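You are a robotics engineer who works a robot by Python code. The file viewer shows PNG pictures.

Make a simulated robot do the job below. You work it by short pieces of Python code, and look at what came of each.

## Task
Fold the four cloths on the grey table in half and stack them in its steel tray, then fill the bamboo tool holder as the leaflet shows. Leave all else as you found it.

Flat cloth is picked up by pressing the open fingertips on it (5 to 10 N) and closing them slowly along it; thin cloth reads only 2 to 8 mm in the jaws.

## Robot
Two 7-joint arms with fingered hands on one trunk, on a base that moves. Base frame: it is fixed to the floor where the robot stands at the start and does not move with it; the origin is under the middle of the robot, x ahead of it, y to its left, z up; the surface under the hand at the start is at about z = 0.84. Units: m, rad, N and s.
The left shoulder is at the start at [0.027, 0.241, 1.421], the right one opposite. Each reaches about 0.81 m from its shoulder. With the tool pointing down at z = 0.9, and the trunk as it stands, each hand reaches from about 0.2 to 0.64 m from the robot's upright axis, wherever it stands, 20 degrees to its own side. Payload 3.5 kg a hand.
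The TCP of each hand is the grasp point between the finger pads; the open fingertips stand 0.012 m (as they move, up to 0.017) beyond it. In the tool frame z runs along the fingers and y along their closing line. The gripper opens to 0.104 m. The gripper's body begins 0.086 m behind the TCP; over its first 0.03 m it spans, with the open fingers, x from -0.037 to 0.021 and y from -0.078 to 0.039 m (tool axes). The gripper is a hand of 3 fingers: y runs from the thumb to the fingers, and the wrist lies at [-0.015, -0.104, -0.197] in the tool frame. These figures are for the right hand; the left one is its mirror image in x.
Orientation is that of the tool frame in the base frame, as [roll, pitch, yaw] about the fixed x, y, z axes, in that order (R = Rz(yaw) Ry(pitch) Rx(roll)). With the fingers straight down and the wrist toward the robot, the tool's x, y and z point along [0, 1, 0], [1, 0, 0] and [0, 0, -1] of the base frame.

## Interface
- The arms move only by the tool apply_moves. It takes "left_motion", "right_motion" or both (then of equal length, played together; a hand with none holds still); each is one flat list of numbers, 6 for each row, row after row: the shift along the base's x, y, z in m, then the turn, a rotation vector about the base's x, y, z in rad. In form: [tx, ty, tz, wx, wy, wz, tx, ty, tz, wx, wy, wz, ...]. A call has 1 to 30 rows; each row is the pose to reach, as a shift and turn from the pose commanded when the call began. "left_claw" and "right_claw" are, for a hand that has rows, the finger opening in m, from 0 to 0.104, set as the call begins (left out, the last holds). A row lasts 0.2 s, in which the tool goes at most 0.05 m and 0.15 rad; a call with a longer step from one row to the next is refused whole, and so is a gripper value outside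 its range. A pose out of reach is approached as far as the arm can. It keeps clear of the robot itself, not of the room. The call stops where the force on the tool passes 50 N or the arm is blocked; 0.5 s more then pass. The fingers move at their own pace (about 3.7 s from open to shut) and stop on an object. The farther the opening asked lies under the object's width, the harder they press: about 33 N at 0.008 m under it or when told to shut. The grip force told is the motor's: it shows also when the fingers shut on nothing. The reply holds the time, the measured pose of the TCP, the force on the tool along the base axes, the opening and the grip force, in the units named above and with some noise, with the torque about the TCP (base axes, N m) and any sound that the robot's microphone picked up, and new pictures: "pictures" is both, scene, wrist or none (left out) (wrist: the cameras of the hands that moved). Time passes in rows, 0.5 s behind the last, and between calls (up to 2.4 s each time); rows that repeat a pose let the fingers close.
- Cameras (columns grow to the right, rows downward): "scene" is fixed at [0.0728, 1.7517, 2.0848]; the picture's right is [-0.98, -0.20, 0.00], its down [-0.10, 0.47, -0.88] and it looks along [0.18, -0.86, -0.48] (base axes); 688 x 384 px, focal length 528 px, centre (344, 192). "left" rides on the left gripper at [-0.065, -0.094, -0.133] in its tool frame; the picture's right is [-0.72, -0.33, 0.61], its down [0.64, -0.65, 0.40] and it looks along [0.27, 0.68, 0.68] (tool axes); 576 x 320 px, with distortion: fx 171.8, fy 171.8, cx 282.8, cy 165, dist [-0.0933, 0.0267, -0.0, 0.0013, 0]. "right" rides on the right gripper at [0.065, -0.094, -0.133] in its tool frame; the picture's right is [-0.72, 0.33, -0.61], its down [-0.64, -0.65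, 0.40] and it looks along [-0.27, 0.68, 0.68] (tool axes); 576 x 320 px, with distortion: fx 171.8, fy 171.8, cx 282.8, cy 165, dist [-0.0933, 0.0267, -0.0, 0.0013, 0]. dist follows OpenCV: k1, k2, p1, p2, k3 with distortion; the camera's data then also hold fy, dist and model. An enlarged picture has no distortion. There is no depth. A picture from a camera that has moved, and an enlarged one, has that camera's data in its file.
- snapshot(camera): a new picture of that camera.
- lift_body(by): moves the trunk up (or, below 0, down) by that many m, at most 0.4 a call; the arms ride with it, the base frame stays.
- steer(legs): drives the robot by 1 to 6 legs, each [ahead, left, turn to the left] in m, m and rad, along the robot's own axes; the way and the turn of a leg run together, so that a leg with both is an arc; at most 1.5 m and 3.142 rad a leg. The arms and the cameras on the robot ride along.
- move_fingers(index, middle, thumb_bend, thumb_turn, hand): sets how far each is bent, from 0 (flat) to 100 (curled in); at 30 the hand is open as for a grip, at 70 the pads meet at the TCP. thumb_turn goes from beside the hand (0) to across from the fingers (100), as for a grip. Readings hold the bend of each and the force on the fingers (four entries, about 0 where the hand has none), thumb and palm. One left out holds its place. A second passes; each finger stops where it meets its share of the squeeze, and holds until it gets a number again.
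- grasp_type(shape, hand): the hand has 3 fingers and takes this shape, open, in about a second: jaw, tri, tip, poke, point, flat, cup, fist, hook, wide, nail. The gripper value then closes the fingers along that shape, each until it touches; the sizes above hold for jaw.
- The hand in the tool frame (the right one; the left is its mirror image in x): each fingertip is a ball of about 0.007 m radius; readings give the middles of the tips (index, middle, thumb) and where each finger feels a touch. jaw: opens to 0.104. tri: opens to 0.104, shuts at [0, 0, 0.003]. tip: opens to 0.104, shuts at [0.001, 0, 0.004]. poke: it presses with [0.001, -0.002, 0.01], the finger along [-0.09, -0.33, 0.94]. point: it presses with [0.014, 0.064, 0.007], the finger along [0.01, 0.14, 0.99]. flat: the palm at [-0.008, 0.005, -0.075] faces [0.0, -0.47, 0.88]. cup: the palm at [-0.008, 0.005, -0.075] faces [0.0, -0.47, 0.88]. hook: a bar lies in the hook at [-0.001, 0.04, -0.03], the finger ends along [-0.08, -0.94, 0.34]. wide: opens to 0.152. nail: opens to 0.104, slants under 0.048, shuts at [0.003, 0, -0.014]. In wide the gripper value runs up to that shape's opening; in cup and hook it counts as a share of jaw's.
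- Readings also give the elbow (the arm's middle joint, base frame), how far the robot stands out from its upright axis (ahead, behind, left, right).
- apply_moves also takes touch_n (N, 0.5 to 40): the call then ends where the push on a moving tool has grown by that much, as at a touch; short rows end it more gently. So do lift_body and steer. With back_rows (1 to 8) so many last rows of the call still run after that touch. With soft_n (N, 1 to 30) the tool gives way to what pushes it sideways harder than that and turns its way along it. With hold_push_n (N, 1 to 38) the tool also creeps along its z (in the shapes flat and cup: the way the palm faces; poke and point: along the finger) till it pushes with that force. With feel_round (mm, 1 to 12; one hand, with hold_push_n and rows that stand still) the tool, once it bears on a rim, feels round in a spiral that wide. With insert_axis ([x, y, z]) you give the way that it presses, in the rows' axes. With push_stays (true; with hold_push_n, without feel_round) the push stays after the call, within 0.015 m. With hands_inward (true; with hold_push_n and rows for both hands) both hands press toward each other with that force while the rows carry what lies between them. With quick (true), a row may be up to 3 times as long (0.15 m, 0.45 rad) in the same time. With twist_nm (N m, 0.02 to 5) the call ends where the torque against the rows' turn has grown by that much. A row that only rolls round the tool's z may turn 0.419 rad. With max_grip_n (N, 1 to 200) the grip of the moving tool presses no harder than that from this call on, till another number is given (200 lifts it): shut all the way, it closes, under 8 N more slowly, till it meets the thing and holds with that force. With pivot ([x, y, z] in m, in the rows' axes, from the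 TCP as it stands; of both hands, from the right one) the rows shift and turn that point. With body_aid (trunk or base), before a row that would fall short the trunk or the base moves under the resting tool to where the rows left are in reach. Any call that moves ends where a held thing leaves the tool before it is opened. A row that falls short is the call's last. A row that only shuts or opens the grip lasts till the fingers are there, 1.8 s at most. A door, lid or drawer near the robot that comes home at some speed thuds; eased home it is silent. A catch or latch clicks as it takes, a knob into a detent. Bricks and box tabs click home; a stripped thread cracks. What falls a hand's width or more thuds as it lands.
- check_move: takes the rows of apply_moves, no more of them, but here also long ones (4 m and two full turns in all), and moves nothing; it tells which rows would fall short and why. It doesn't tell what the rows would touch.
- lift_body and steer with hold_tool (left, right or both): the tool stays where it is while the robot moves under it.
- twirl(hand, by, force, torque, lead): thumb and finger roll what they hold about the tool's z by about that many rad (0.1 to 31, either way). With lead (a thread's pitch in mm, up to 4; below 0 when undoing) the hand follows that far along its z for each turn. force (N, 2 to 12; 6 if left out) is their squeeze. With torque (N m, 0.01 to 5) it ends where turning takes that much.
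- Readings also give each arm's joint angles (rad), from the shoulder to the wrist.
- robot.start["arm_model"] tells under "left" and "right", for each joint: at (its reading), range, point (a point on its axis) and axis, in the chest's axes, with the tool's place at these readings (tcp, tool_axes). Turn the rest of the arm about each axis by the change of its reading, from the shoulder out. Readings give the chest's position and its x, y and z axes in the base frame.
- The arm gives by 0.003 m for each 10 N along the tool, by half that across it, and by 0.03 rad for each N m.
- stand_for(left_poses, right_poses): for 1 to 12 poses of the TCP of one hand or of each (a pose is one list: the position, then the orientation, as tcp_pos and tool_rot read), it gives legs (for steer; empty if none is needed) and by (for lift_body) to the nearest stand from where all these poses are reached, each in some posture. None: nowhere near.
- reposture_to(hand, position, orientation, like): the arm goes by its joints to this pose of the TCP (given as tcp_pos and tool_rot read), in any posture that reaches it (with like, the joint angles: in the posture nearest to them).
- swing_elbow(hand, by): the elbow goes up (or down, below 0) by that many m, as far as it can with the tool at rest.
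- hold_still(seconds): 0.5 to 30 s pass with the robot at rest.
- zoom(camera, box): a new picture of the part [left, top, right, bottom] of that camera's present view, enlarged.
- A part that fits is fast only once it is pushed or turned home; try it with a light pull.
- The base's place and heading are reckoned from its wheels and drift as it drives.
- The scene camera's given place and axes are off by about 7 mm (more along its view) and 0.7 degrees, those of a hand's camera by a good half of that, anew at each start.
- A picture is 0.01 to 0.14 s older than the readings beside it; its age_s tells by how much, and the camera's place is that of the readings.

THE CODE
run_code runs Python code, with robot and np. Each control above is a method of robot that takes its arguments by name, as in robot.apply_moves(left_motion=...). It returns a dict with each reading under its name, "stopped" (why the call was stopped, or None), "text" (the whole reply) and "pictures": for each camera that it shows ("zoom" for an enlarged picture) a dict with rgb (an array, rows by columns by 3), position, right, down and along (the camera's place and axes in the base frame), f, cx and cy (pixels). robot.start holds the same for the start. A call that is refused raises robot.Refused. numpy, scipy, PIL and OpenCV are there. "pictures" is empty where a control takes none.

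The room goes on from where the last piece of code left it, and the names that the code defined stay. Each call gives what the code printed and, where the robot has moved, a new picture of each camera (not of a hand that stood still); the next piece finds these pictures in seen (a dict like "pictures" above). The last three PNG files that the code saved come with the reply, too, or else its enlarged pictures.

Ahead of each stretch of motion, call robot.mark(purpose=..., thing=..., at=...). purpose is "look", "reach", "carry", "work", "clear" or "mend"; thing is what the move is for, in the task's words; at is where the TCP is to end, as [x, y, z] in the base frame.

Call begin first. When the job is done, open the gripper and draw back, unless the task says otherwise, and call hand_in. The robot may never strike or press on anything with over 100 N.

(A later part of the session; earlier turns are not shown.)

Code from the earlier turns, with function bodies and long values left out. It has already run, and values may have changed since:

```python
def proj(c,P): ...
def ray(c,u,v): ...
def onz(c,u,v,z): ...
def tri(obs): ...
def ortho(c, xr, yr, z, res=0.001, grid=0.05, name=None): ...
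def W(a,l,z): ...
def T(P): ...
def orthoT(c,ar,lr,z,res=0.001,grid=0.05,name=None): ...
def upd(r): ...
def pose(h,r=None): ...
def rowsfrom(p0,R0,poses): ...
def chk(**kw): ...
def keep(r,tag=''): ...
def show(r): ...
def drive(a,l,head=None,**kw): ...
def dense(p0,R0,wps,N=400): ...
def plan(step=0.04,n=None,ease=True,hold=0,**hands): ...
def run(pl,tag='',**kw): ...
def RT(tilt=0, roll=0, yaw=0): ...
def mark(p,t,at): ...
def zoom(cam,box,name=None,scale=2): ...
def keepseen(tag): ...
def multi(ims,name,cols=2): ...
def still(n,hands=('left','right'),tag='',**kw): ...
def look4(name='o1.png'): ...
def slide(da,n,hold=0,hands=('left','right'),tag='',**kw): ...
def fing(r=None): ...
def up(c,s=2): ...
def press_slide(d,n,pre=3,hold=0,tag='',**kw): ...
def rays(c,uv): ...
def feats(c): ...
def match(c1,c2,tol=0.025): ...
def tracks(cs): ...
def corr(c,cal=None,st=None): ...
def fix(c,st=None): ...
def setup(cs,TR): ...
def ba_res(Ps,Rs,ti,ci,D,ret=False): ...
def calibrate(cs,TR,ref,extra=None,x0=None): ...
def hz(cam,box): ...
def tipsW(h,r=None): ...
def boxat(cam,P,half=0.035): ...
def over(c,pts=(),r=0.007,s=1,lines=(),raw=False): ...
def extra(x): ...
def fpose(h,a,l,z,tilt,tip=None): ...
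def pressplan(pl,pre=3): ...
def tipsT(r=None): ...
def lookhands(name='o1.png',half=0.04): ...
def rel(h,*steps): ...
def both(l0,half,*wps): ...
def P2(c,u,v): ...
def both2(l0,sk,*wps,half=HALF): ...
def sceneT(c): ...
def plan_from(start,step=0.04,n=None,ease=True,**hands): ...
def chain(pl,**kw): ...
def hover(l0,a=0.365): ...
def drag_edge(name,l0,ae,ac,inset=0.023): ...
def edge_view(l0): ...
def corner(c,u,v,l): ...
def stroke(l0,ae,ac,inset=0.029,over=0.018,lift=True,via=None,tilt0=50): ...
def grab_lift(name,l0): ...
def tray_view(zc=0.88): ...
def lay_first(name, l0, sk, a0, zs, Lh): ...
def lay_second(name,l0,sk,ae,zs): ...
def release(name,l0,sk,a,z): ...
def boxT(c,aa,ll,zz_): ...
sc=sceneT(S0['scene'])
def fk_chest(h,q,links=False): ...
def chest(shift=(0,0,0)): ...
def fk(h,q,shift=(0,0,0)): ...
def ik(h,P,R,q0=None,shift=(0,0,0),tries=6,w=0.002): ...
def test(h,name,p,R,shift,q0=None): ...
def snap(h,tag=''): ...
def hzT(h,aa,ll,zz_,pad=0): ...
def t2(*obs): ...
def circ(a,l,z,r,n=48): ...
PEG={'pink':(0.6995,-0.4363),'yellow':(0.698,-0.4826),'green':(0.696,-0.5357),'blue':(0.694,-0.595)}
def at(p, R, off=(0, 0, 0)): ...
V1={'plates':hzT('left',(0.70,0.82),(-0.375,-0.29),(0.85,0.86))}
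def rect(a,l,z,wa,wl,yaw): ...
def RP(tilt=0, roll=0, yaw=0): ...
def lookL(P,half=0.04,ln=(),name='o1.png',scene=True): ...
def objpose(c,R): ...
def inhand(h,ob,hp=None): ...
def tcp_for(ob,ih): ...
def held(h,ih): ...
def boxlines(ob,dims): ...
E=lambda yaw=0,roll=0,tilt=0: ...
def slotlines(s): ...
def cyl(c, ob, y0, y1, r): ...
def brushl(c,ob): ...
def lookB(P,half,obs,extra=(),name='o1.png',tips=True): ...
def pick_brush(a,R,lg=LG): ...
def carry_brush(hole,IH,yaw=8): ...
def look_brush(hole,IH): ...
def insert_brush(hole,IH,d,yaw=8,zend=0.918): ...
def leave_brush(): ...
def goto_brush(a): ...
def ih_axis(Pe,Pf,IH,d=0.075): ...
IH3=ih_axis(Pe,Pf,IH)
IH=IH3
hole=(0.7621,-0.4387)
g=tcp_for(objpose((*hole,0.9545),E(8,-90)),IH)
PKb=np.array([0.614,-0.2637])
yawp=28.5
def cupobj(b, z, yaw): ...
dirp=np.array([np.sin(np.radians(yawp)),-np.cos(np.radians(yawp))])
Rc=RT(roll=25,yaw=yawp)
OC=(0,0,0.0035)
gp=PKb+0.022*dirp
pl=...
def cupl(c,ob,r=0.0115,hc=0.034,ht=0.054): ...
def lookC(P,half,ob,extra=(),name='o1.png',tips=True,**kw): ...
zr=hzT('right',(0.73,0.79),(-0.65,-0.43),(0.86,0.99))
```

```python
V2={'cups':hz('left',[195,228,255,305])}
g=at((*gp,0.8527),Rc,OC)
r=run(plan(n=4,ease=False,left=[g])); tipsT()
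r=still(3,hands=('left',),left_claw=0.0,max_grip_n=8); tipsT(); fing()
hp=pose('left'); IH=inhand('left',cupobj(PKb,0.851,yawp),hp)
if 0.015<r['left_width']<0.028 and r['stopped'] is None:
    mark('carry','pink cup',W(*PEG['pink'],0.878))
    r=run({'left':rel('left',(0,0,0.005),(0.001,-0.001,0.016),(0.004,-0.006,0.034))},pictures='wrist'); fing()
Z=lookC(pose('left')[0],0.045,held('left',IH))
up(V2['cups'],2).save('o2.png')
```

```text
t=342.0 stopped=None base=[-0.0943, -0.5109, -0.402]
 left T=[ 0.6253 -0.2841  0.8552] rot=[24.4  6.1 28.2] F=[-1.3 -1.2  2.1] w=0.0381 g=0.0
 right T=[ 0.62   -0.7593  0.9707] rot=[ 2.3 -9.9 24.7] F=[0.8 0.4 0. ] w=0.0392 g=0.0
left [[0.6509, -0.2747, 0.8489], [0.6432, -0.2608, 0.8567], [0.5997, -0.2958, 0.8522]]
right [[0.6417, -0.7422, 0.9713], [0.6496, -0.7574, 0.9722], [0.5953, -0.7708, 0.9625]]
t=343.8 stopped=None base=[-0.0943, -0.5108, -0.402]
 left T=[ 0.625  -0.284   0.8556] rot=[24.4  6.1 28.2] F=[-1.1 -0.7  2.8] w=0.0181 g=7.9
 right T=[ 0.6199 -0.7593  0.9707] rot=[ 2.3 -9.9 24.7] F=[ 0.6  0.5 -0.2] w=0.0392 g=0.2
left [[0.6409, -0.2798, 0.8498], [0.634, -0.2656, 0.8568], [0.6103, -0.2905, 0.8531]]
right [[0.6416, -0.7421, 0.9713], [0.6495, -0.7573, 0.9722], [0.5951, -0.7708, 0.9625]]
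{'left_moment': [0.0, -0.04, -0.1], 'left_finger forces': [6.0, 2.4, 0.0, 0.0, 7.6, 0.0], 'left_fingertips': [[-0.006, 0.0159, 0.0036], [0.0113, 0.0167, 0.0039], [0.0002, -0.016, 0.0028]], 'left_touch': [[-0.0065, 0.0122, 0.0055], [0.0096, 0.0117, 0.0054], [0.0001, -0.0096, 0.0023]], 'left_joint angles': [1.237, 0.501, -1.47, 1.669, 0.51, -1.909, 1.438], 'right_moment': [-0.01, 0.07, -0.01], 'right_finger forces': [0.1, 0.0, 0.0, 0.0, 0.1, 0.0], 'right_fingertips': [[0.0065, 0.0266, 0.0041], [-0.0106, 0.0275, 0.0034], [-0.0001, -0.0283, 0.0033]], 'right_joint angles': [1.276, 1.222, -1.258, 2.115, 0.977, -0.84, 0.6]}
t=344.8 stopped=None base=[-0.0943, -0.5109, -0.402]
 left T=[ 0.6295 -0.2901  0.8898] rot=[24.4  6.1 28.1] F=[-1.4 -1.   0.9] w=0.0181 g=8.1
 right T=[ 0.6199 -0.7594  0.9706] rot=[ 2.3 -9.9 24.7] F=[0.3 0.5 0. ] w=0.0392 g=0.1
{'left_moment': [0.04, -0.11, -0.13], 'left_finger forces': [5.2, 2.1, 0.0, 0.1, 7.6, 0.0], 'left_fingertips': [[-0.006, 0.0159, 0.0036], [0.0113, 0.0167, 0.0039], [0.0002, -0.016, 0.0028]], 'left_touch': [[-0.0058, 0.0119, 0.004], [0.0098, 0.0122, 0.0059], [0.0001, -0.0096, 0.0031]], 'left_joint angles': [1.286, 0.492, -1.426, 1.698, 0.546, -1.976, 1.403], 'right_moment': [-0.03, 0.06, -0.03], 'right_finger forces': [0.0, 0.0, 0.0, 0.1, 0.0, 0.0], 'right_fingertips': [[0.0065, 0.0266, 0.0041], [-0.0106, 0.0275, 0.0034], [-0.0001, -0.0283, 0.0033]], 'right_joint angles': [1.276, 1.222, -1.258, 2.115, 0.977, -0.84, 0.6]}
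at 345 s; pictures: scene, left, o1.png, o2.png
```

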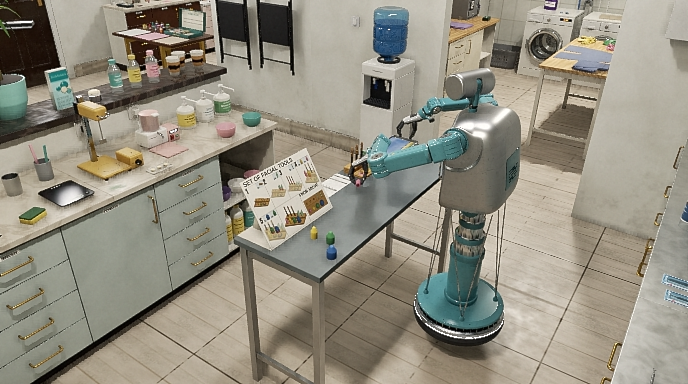

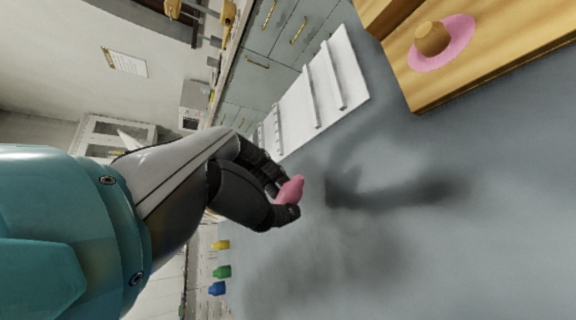

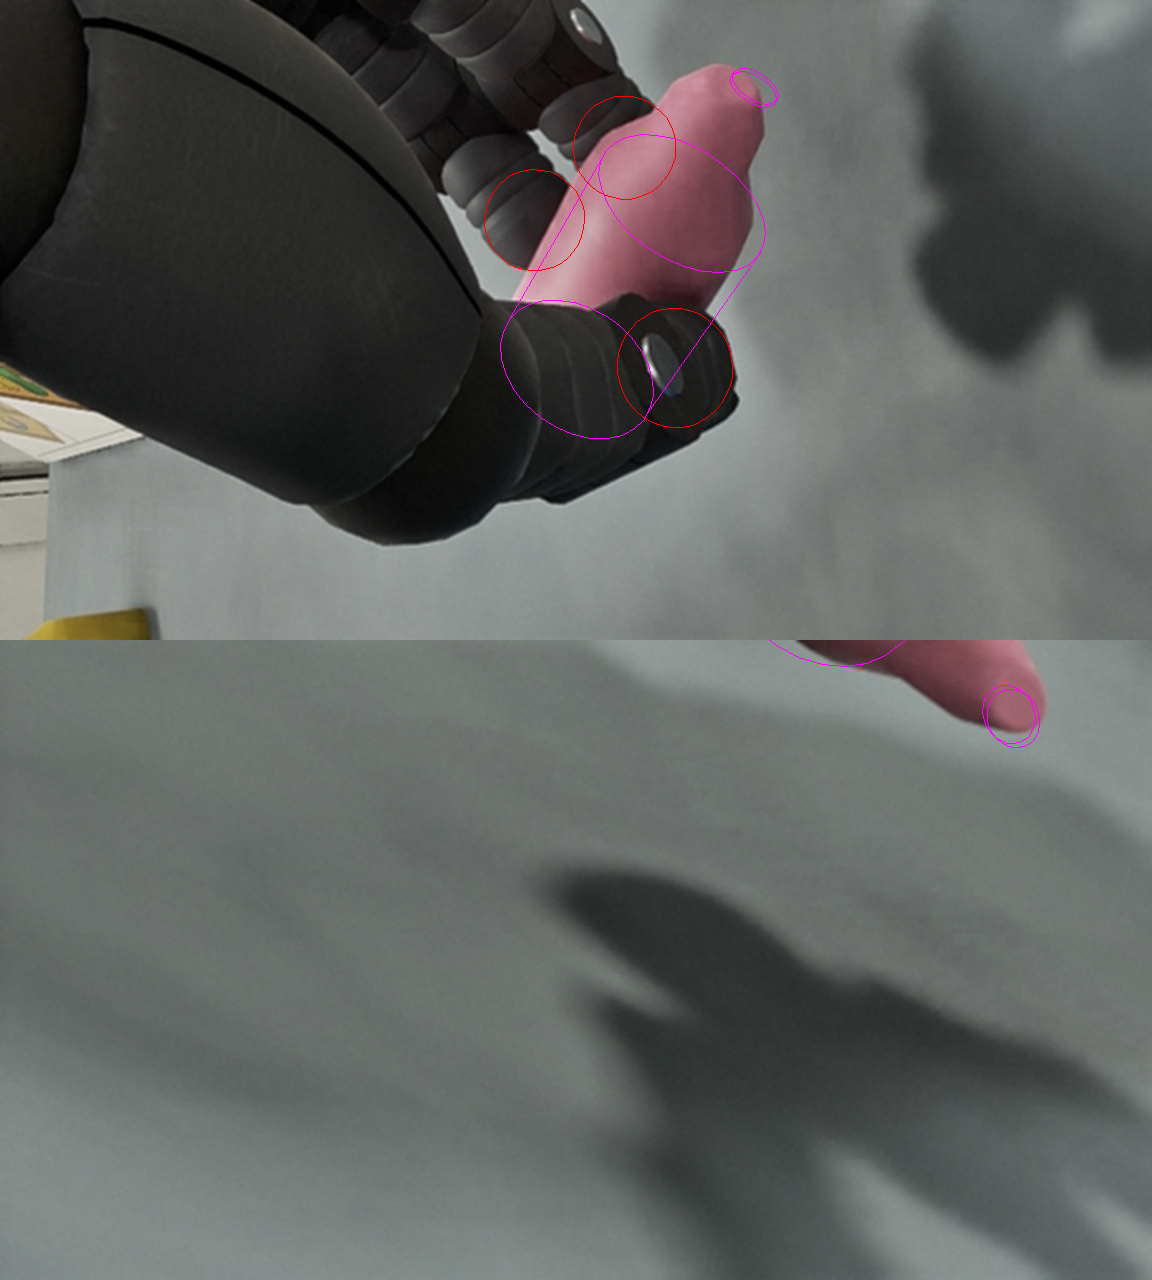

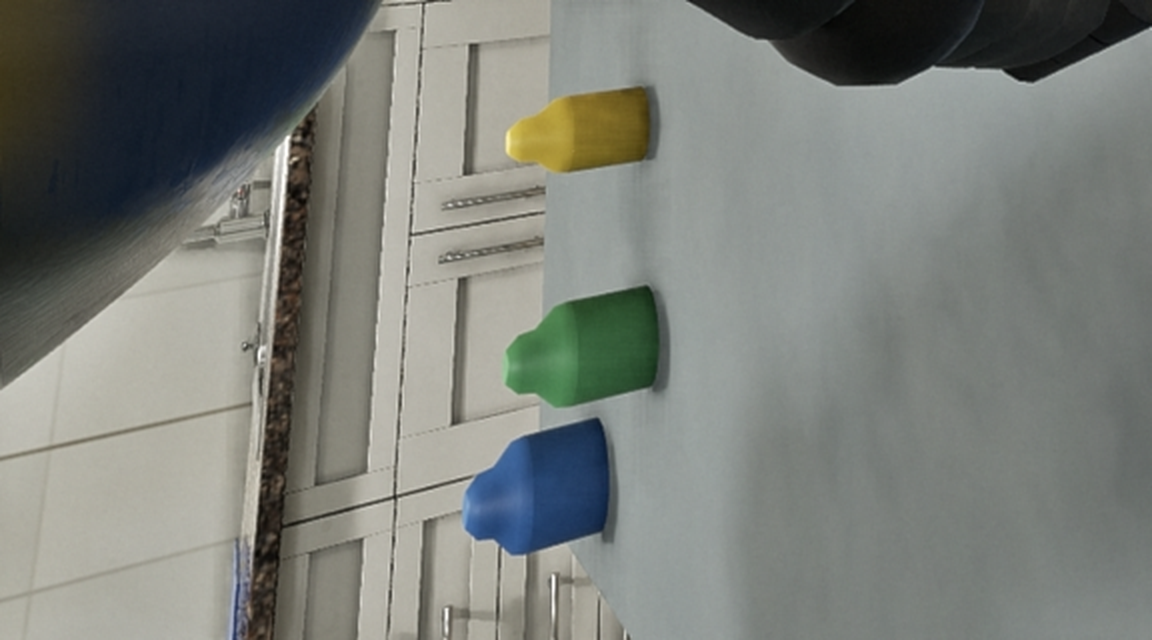

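```python
pg=PEG['pink']; yw=36
pl=plan(step=0.033,left=[tcp_for(objpose((0.645,-0.32,0.905),E(31,-35)),IH),tcp_for(objpose((pg[0]-0.008,pg[1]+0.015,0.90),E(yw,-87)),IH),tcp_for(objpose((*pg,0.884),E(yw,-90)),IH)])
rr=chk(**pl)
r=run(pl,pictures='wrist'); fing(); print(T(held('left',IH)[0]))
def pegl(pg,r): return [circ(*pg,0.853,r),circ(*pg,0.873,r-0.003)]
Z=lookC(W(*pg,0.895),0.045,held('left',IH),pegl(pg,0.007),tips=False)
```

```text
every row is in reach
left fingertips at the last pose, as now bent (base frame): [[0.494, -0.669, 0.911], [0.493, -0.662, 0.895], [0.462, -0.673, 0.906]]
t=349.0 stopped=None base=[-0.0943, -0.5109, -0.402]
 left T=[ 0.6968 -0.4324  0.9067] rot=[-63.1 -20.4  32.4] F=[ 5.8  1.7 -3.1] w=0.0178 g=7.7
 right T=[ 0.62   -0.7592  0.9707] rot=[ 2.3 -9.9 24.7] F=[ 0.2  0.8 -0.1] w=0.0392 g=0.1
{'left_moment': [-0.31, -0.07, -0.49], 'left_finger forces': [5.4, 1.9, 0.1, 0.0, 7.7, 0.0], 'left_fingertips': [[-0.0055, 0.0151, 0.0041], [0.0108, 0.0159, 0.0028], [-0.0001, -0.0173, 0.0029]], 'left_touch': [[-0.005, 0.0108, 0.0029], [0.0099, 0.0114, 0.0063], [0.0004, -0.0114, 0.0028]], 'left_joint angles': [0.67, 0.588, -1.014, 1.845, -0.274, -0.836, 2.45], 'right_moment': [-0.06, 0.04, -0.06], 'right_finger forces': [0.1, 0.0, 0.1, 0.1, 0.0, 0.0], 'right_fingertips': [[0.0065, 0.0266, 0.0041], [-0.0106, 0.0275, 0.0034], [-0.0001, -0.0283, 0.0033]], 'right_joint angles': [1.274, 1.22, -1.258, 2.114, 0.976, -0.838, 0.6]}
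[ 0.69948493 -0.43628234  0.88360415]
at 349 s; pictures: scene, left, o1.png
```

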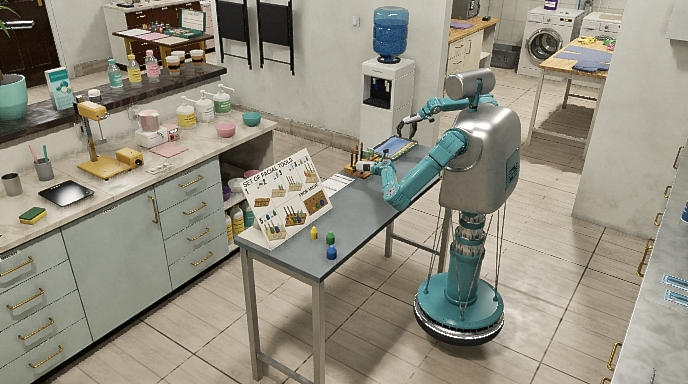

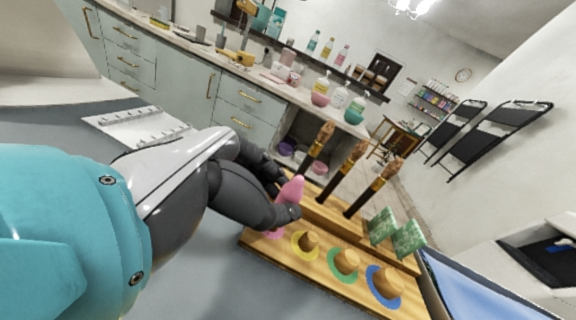

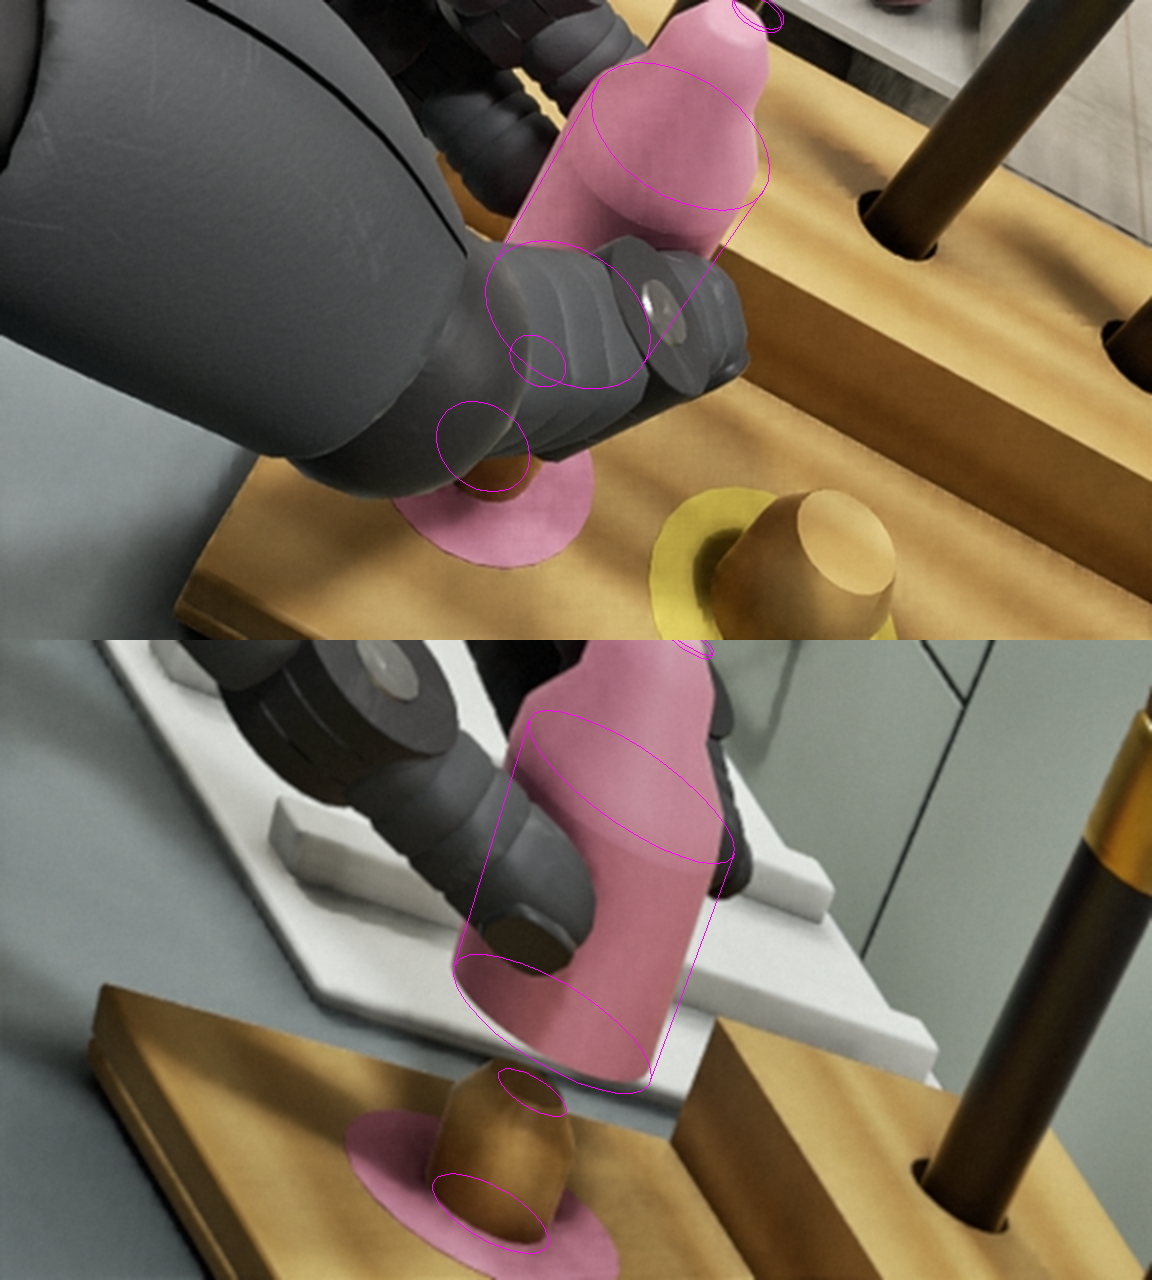

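```python
ex=pegl(pg,0.007)+[circ(*pg,0.8527,0.0165)]+pegl(PEG['yellow'],0.010)+[circ(*PEG['yellow'],0.8527,0.0195)]
Z=lookC(W(pg[0],pg[1]-0.012,0.882),0.045,held('left',IH),ex,tips=False)
zs=zoom('scene',boxT(sc,(0.66,0.74),(-0.45,-0.40),(0.85,0.93)),'o2.png')
```

```text
at 349 s; pictures: o1.png, o2.png
```

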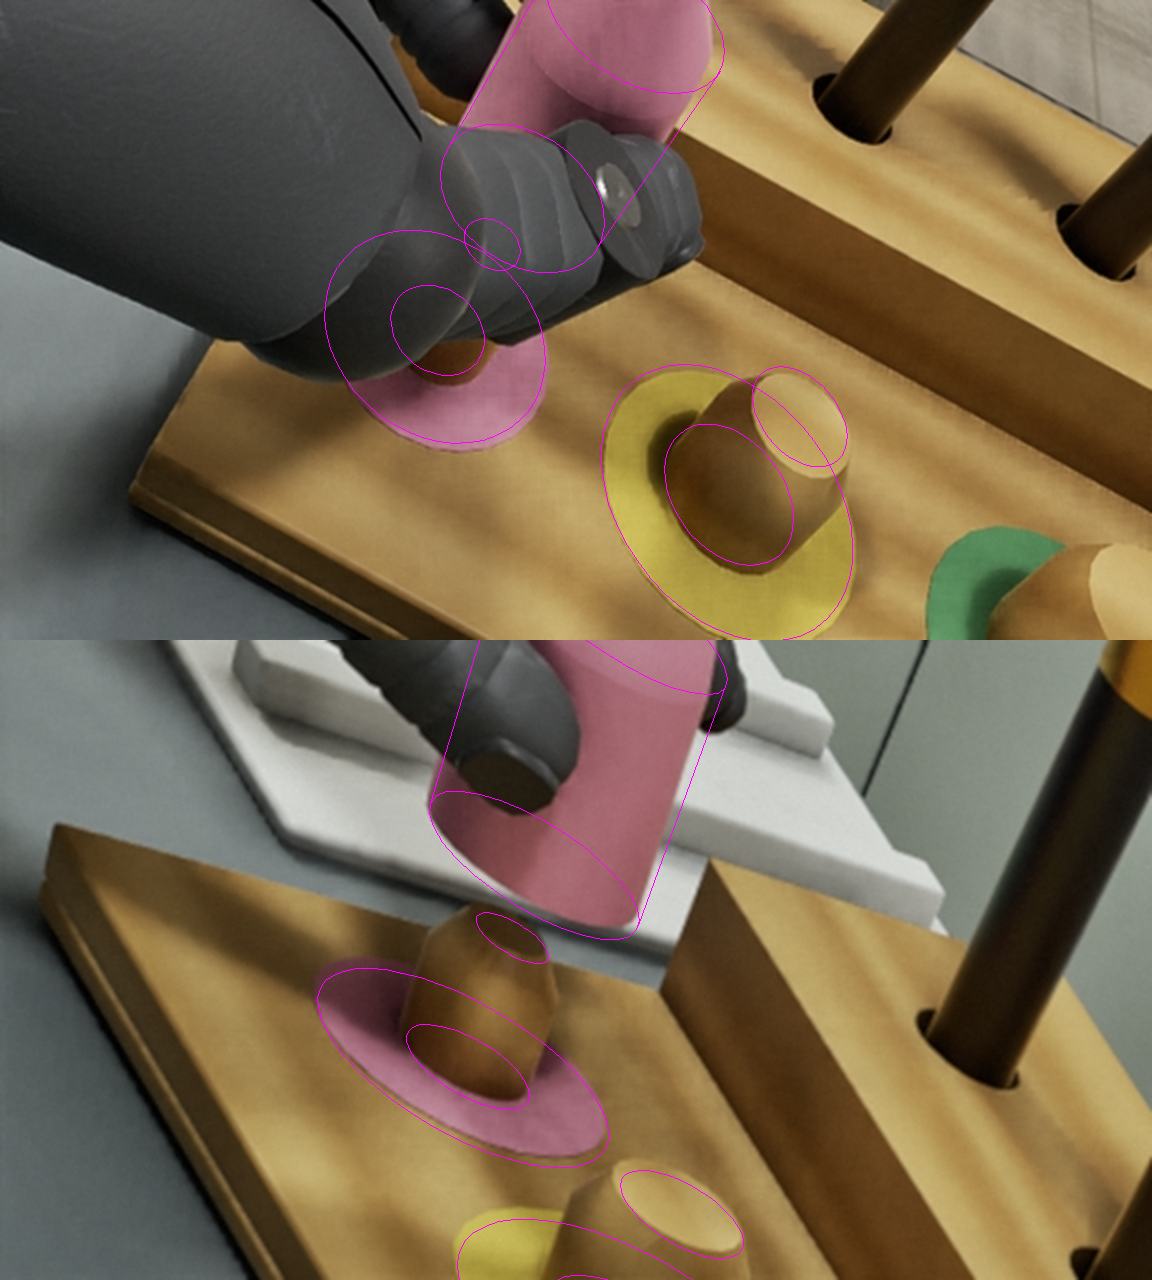

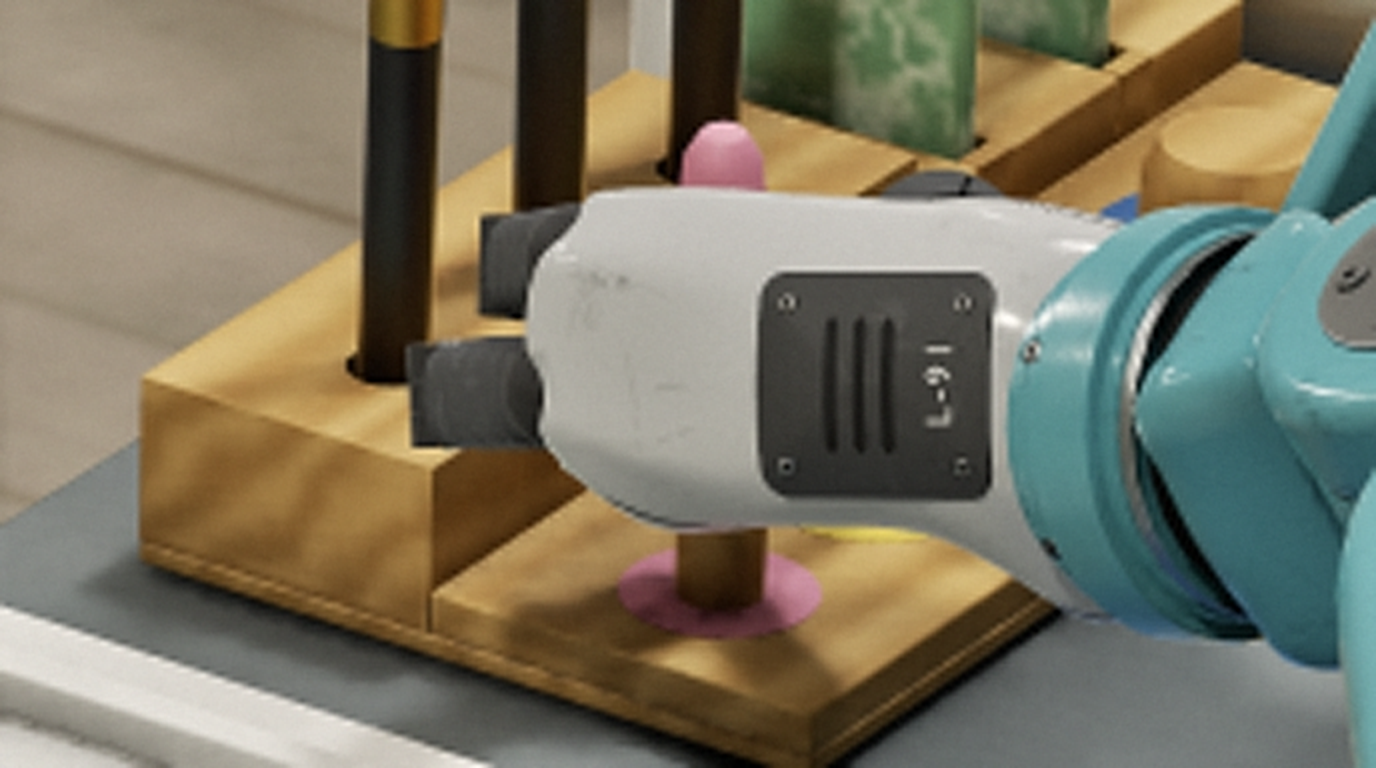

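```python
q=(pg[0]-0.0005,pg[1]-0.0012)
pl=plan(n=1,ease=False,left=[tcp_for(objpose((*q,0.879),E(yw,-90)),IH)])
pl=chain(pl,n=5,ease=False,left=[tcp_for(objpose((*q,0.851),E(yw,-90)),IH)])
r=run(pl,touch_n=4,pictures='wrist'); fing(); print(T(held('left',IH)[0]))
Z=lookC(W(*pg,0.875),0.045,held('left',IH),pegl(pg,0.007),tips=False)
```

```text
t=350.7 stopped=None base=[-0.0943, -0.5109, -0.402]
 left T=[ 0.6965 -0.4338  0.876 ] rot=[-62.8 -20.5  32. ] F=[6.5 2.2 0.3] w=0.0178 g=7.8
 right T=[ 0.6198 -0.7593  0.9708] rot=[ 2.3 -9.9 24.7] F=[ 0.5  0.  -0.2] w=0.0392 g=0.0
{'left_moment': [-0.3, -0.04, -0.57], 'left_finger forces': [5.5, 2.3, 0.0, 0.0, 7.8, 0.0], 'left_fingertips': [[-0.0064, 0.0157, 0.0036], [0.0108, 0.0159, 0.0028], [-0.0001, -0.0173, 0.0029]], 'left_touch': [[-0.0059, 0.0111, 0.0029], [0.0097, 0.0106, 0.006], [-0.0006, -0.011, 0.003]], 'left_joint angles': [0.634, 0.562, -1.028, 1.758, -0.368, -0.764, 2.508], 'right_moment': [0.03, 0.05, 0.03], 'right_finger forces': [0.1, 0.0, 0.0, 0.0, 0.1, 0.0], 'right_fingertips': [[0.0065, 0.0266, 0.0041], [-0.0106, 0.0275, 0.0034], [-0.0001, -0.0283, 0.0033]], 'right_joint angles': [1.274, 1.222, -1.258, 2.115, 0.976, -0.838, 0.6]}
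[ 0.69927025 -0.43753647  0.85288527]
at 351 s; pictures: scene, left, o1.png
```

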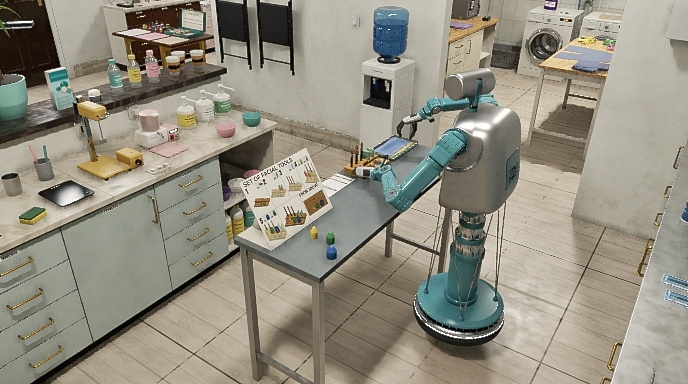

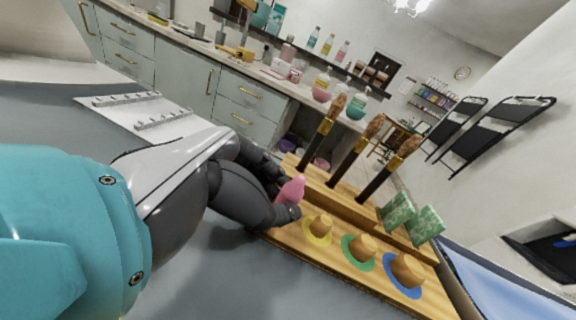

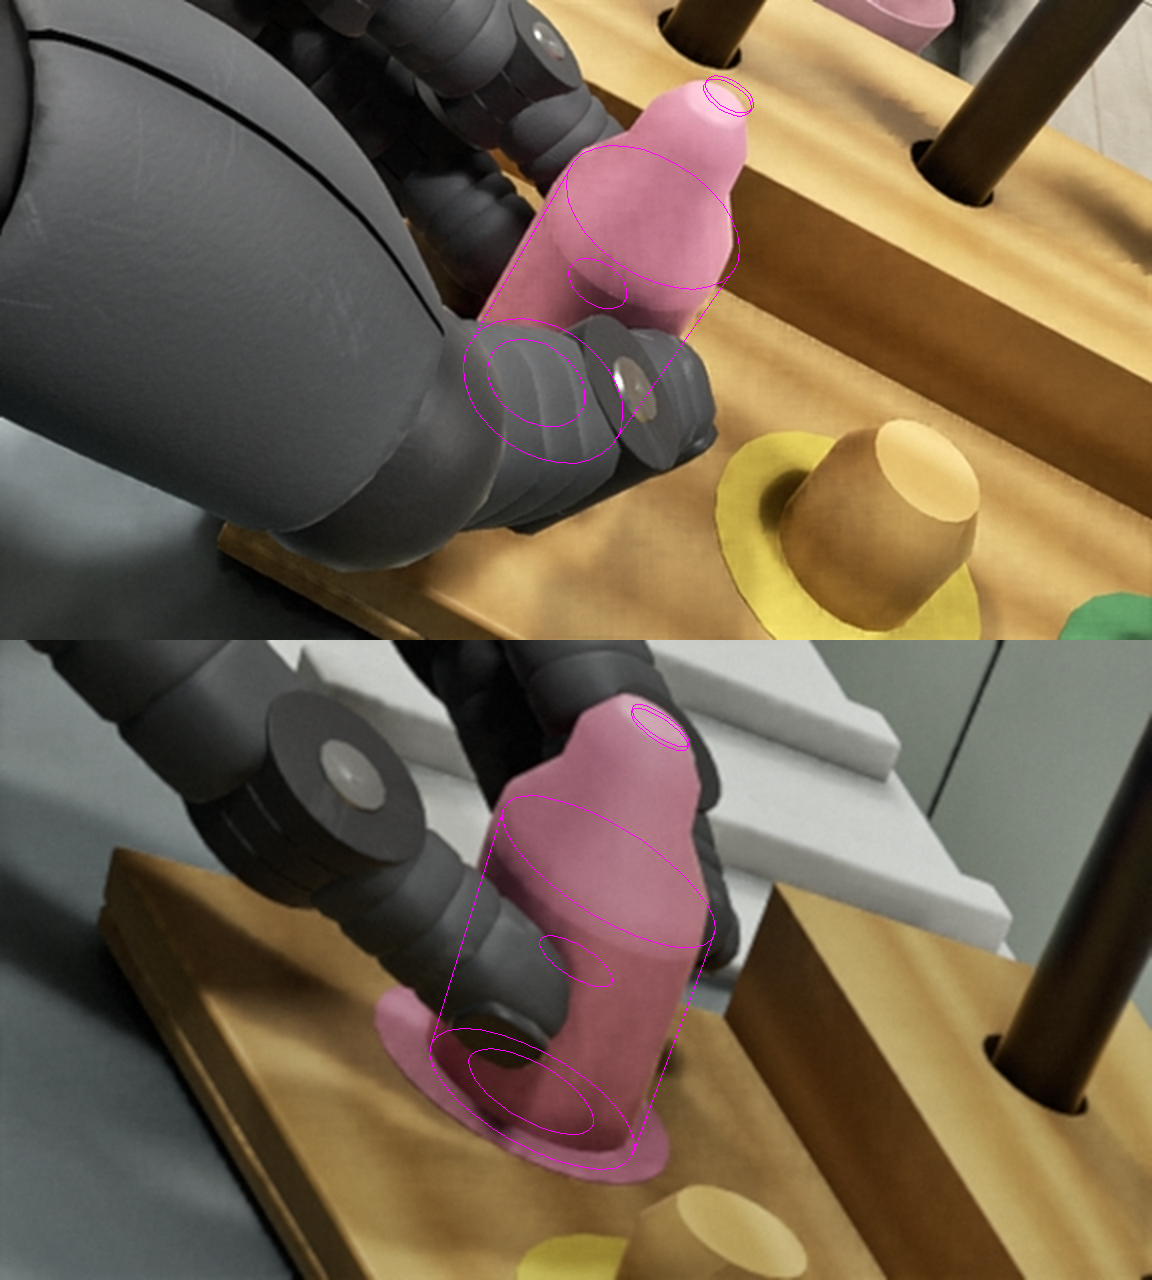

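```python
p,R=pose('left')
ZJ={h:hz(h,boxat(h,p+R.apply([0,0.0,-0.04]),0.075)) for h in('left','right')}
multi([up(ZJ[h],2) for h in ZJ],'o1.png',cols=1)
ZC=zoom('scene',[300,220,350,265],'o2.png')
```

```text
at 351 s; pictures: o1.png, o2.png
```

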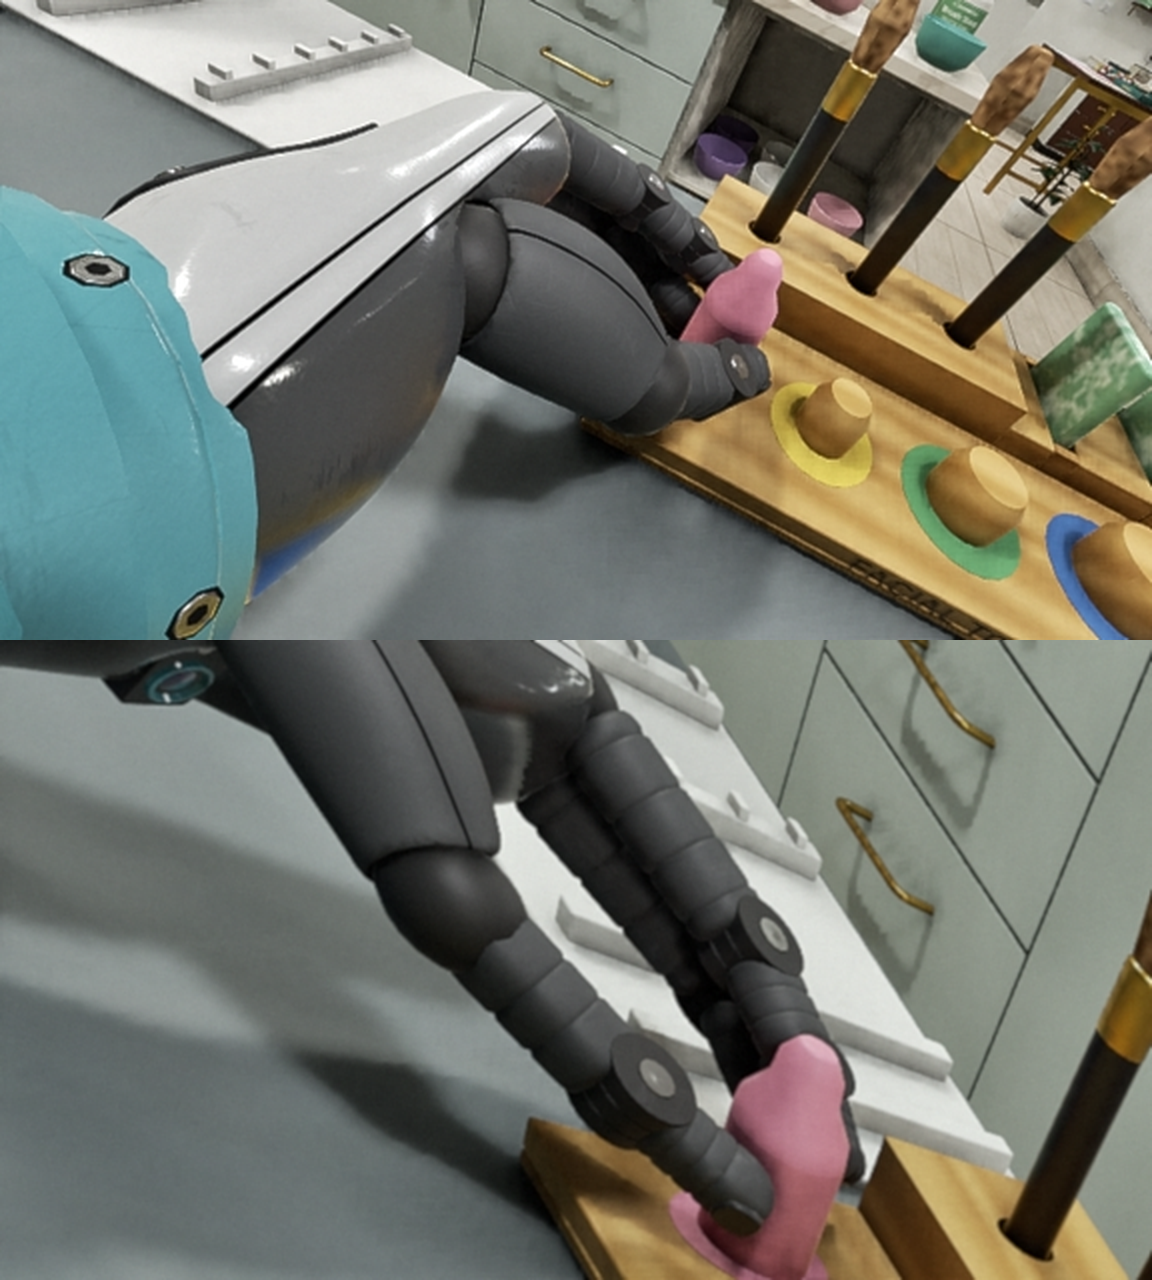

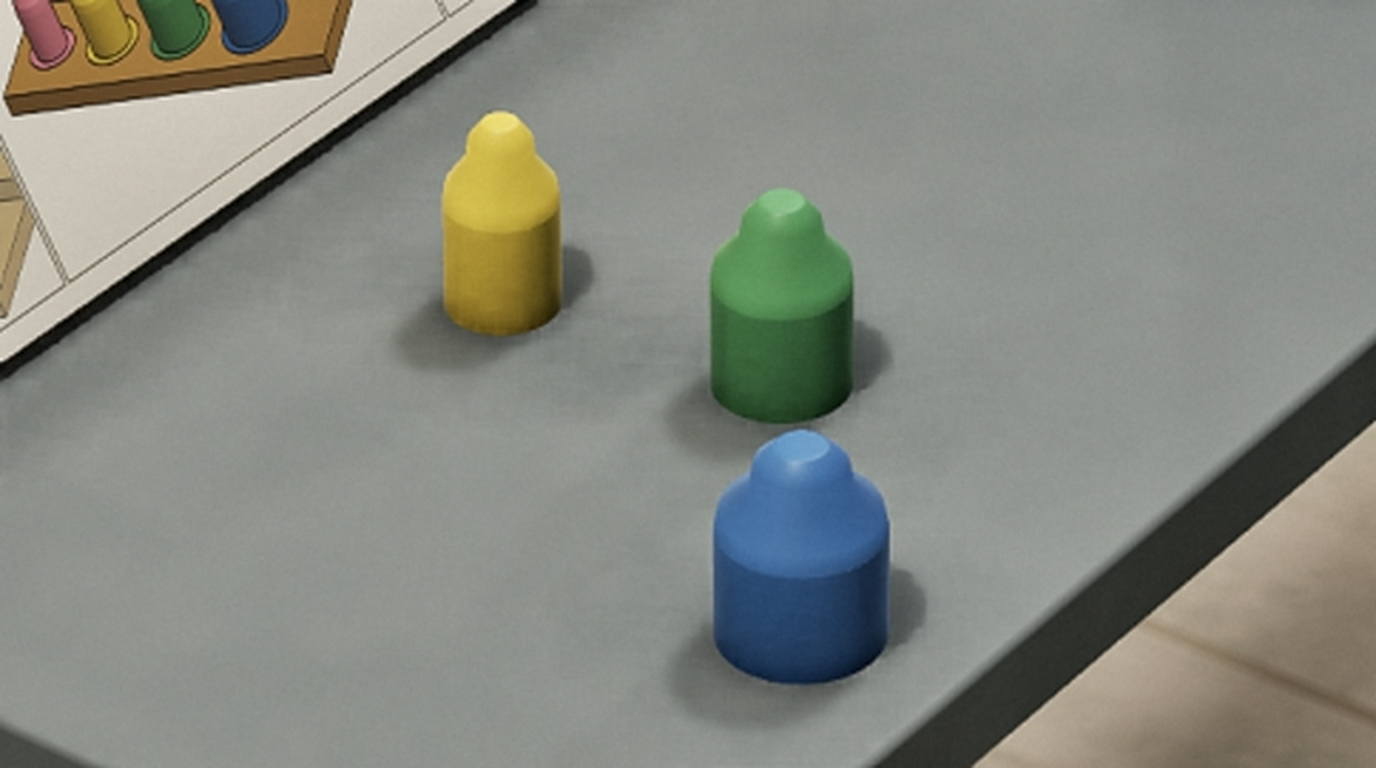

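```python
p,R=pose('left')
for nm,(u,v),(u2,v2) in [('index PIP',(657,183),(772,934)),('thumb IP',(740,366),(654,1077)),('thumb MP',(645,400),(452,905))]:
    P,res=tri([(fix(ZJ['left']),u/2,v/2),(fix(ZJ['right']),u2/2,(v2-640)/2)]); print(nm,R.inv().apply(P-p).round(4),res)
# DIP disc: ray of the left camera cut with the plane x=-0.014
c=fix(ZJ['left']); d=R.inv().apply(ray(c,706/2,235/2)); o=R.inv().apply(c['position']-p); print('DIP',(o+d*(-0.015-o[0])/d[0]).round(4))
zr=hzT('right',(0.73,0.79),(-0.56,-0.42),(0.95,0.995)); zl=hzT('left',(0.73,0.79),(-0.56,-0.42),(0.95,0.995))
multi([up(zl,2),up(zr,2)],'o1.png',cols=1)
# scene-camera offset from the pink cup on its peg and the holes
zs2=zs
print('scene peg',T(onz(zs2,721/2,592/2,0.853)),PEG['pink'])
off=W(*PEG['pink'],0.853)-onz(zs2,721/2,592/2,0.853); print(T(off))
cs=dict(ZC); cs['position']=np.asarray(ZC['position'])+off
for nm,(u,v),(u2,v2),(u3,v3) in [('yellow',(501,123),(509,143),(503,296)),('green',(781,202),(507,367),(782,375)),('blue',(802,446),(467,513),(802,625))]:
    P,res=tri([(cs,u/2,v/2),(fix(V2['cups']),u2/2,v2/2)]); print(nm,T(P).round(4),res,T(onz(cs,u3/2,v3/2,0.839)).round(4),T(onz(fix(V2['cups']),u2/2,v2/2,0.892)).round(4))
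```

```text
index PIP [-0.0162  0.032  -0.0338] [0.0007 0.0007]
thumb IP [-0.0083 -0.0268 -0.0169] [0.0003 0.0003]
thumb MP [-0.0022 -0.0385 -0.05  ] [0.0018 0.0018]
DIP [-0.015   0.0187 -0.0152]
scene peg [ 0.68393502 -0.4093005   0.853     ] (0.6995, -0.4363)
[ 0.01556498 -0.0269995   0.        ]
yellow [0.5661 0.1514 0.8912] [0.0048 0.0048] [0.5616 0.1531 0.839 ] [0.5694 0.1649 0.892 ]
green [0.49   0.1418 0.8909] [0.0056 0.0056] [0.4844 0.1423 0.839 ] [0.4931 0.1526 0.892 ]
blue [0.4272 0.223  0.8906] [0.0065 0.0065] [0.4204 0.2238 0.839 ] [0.4306 0.2339 0.892 ]
at 351 s; pictures: o1.png
```

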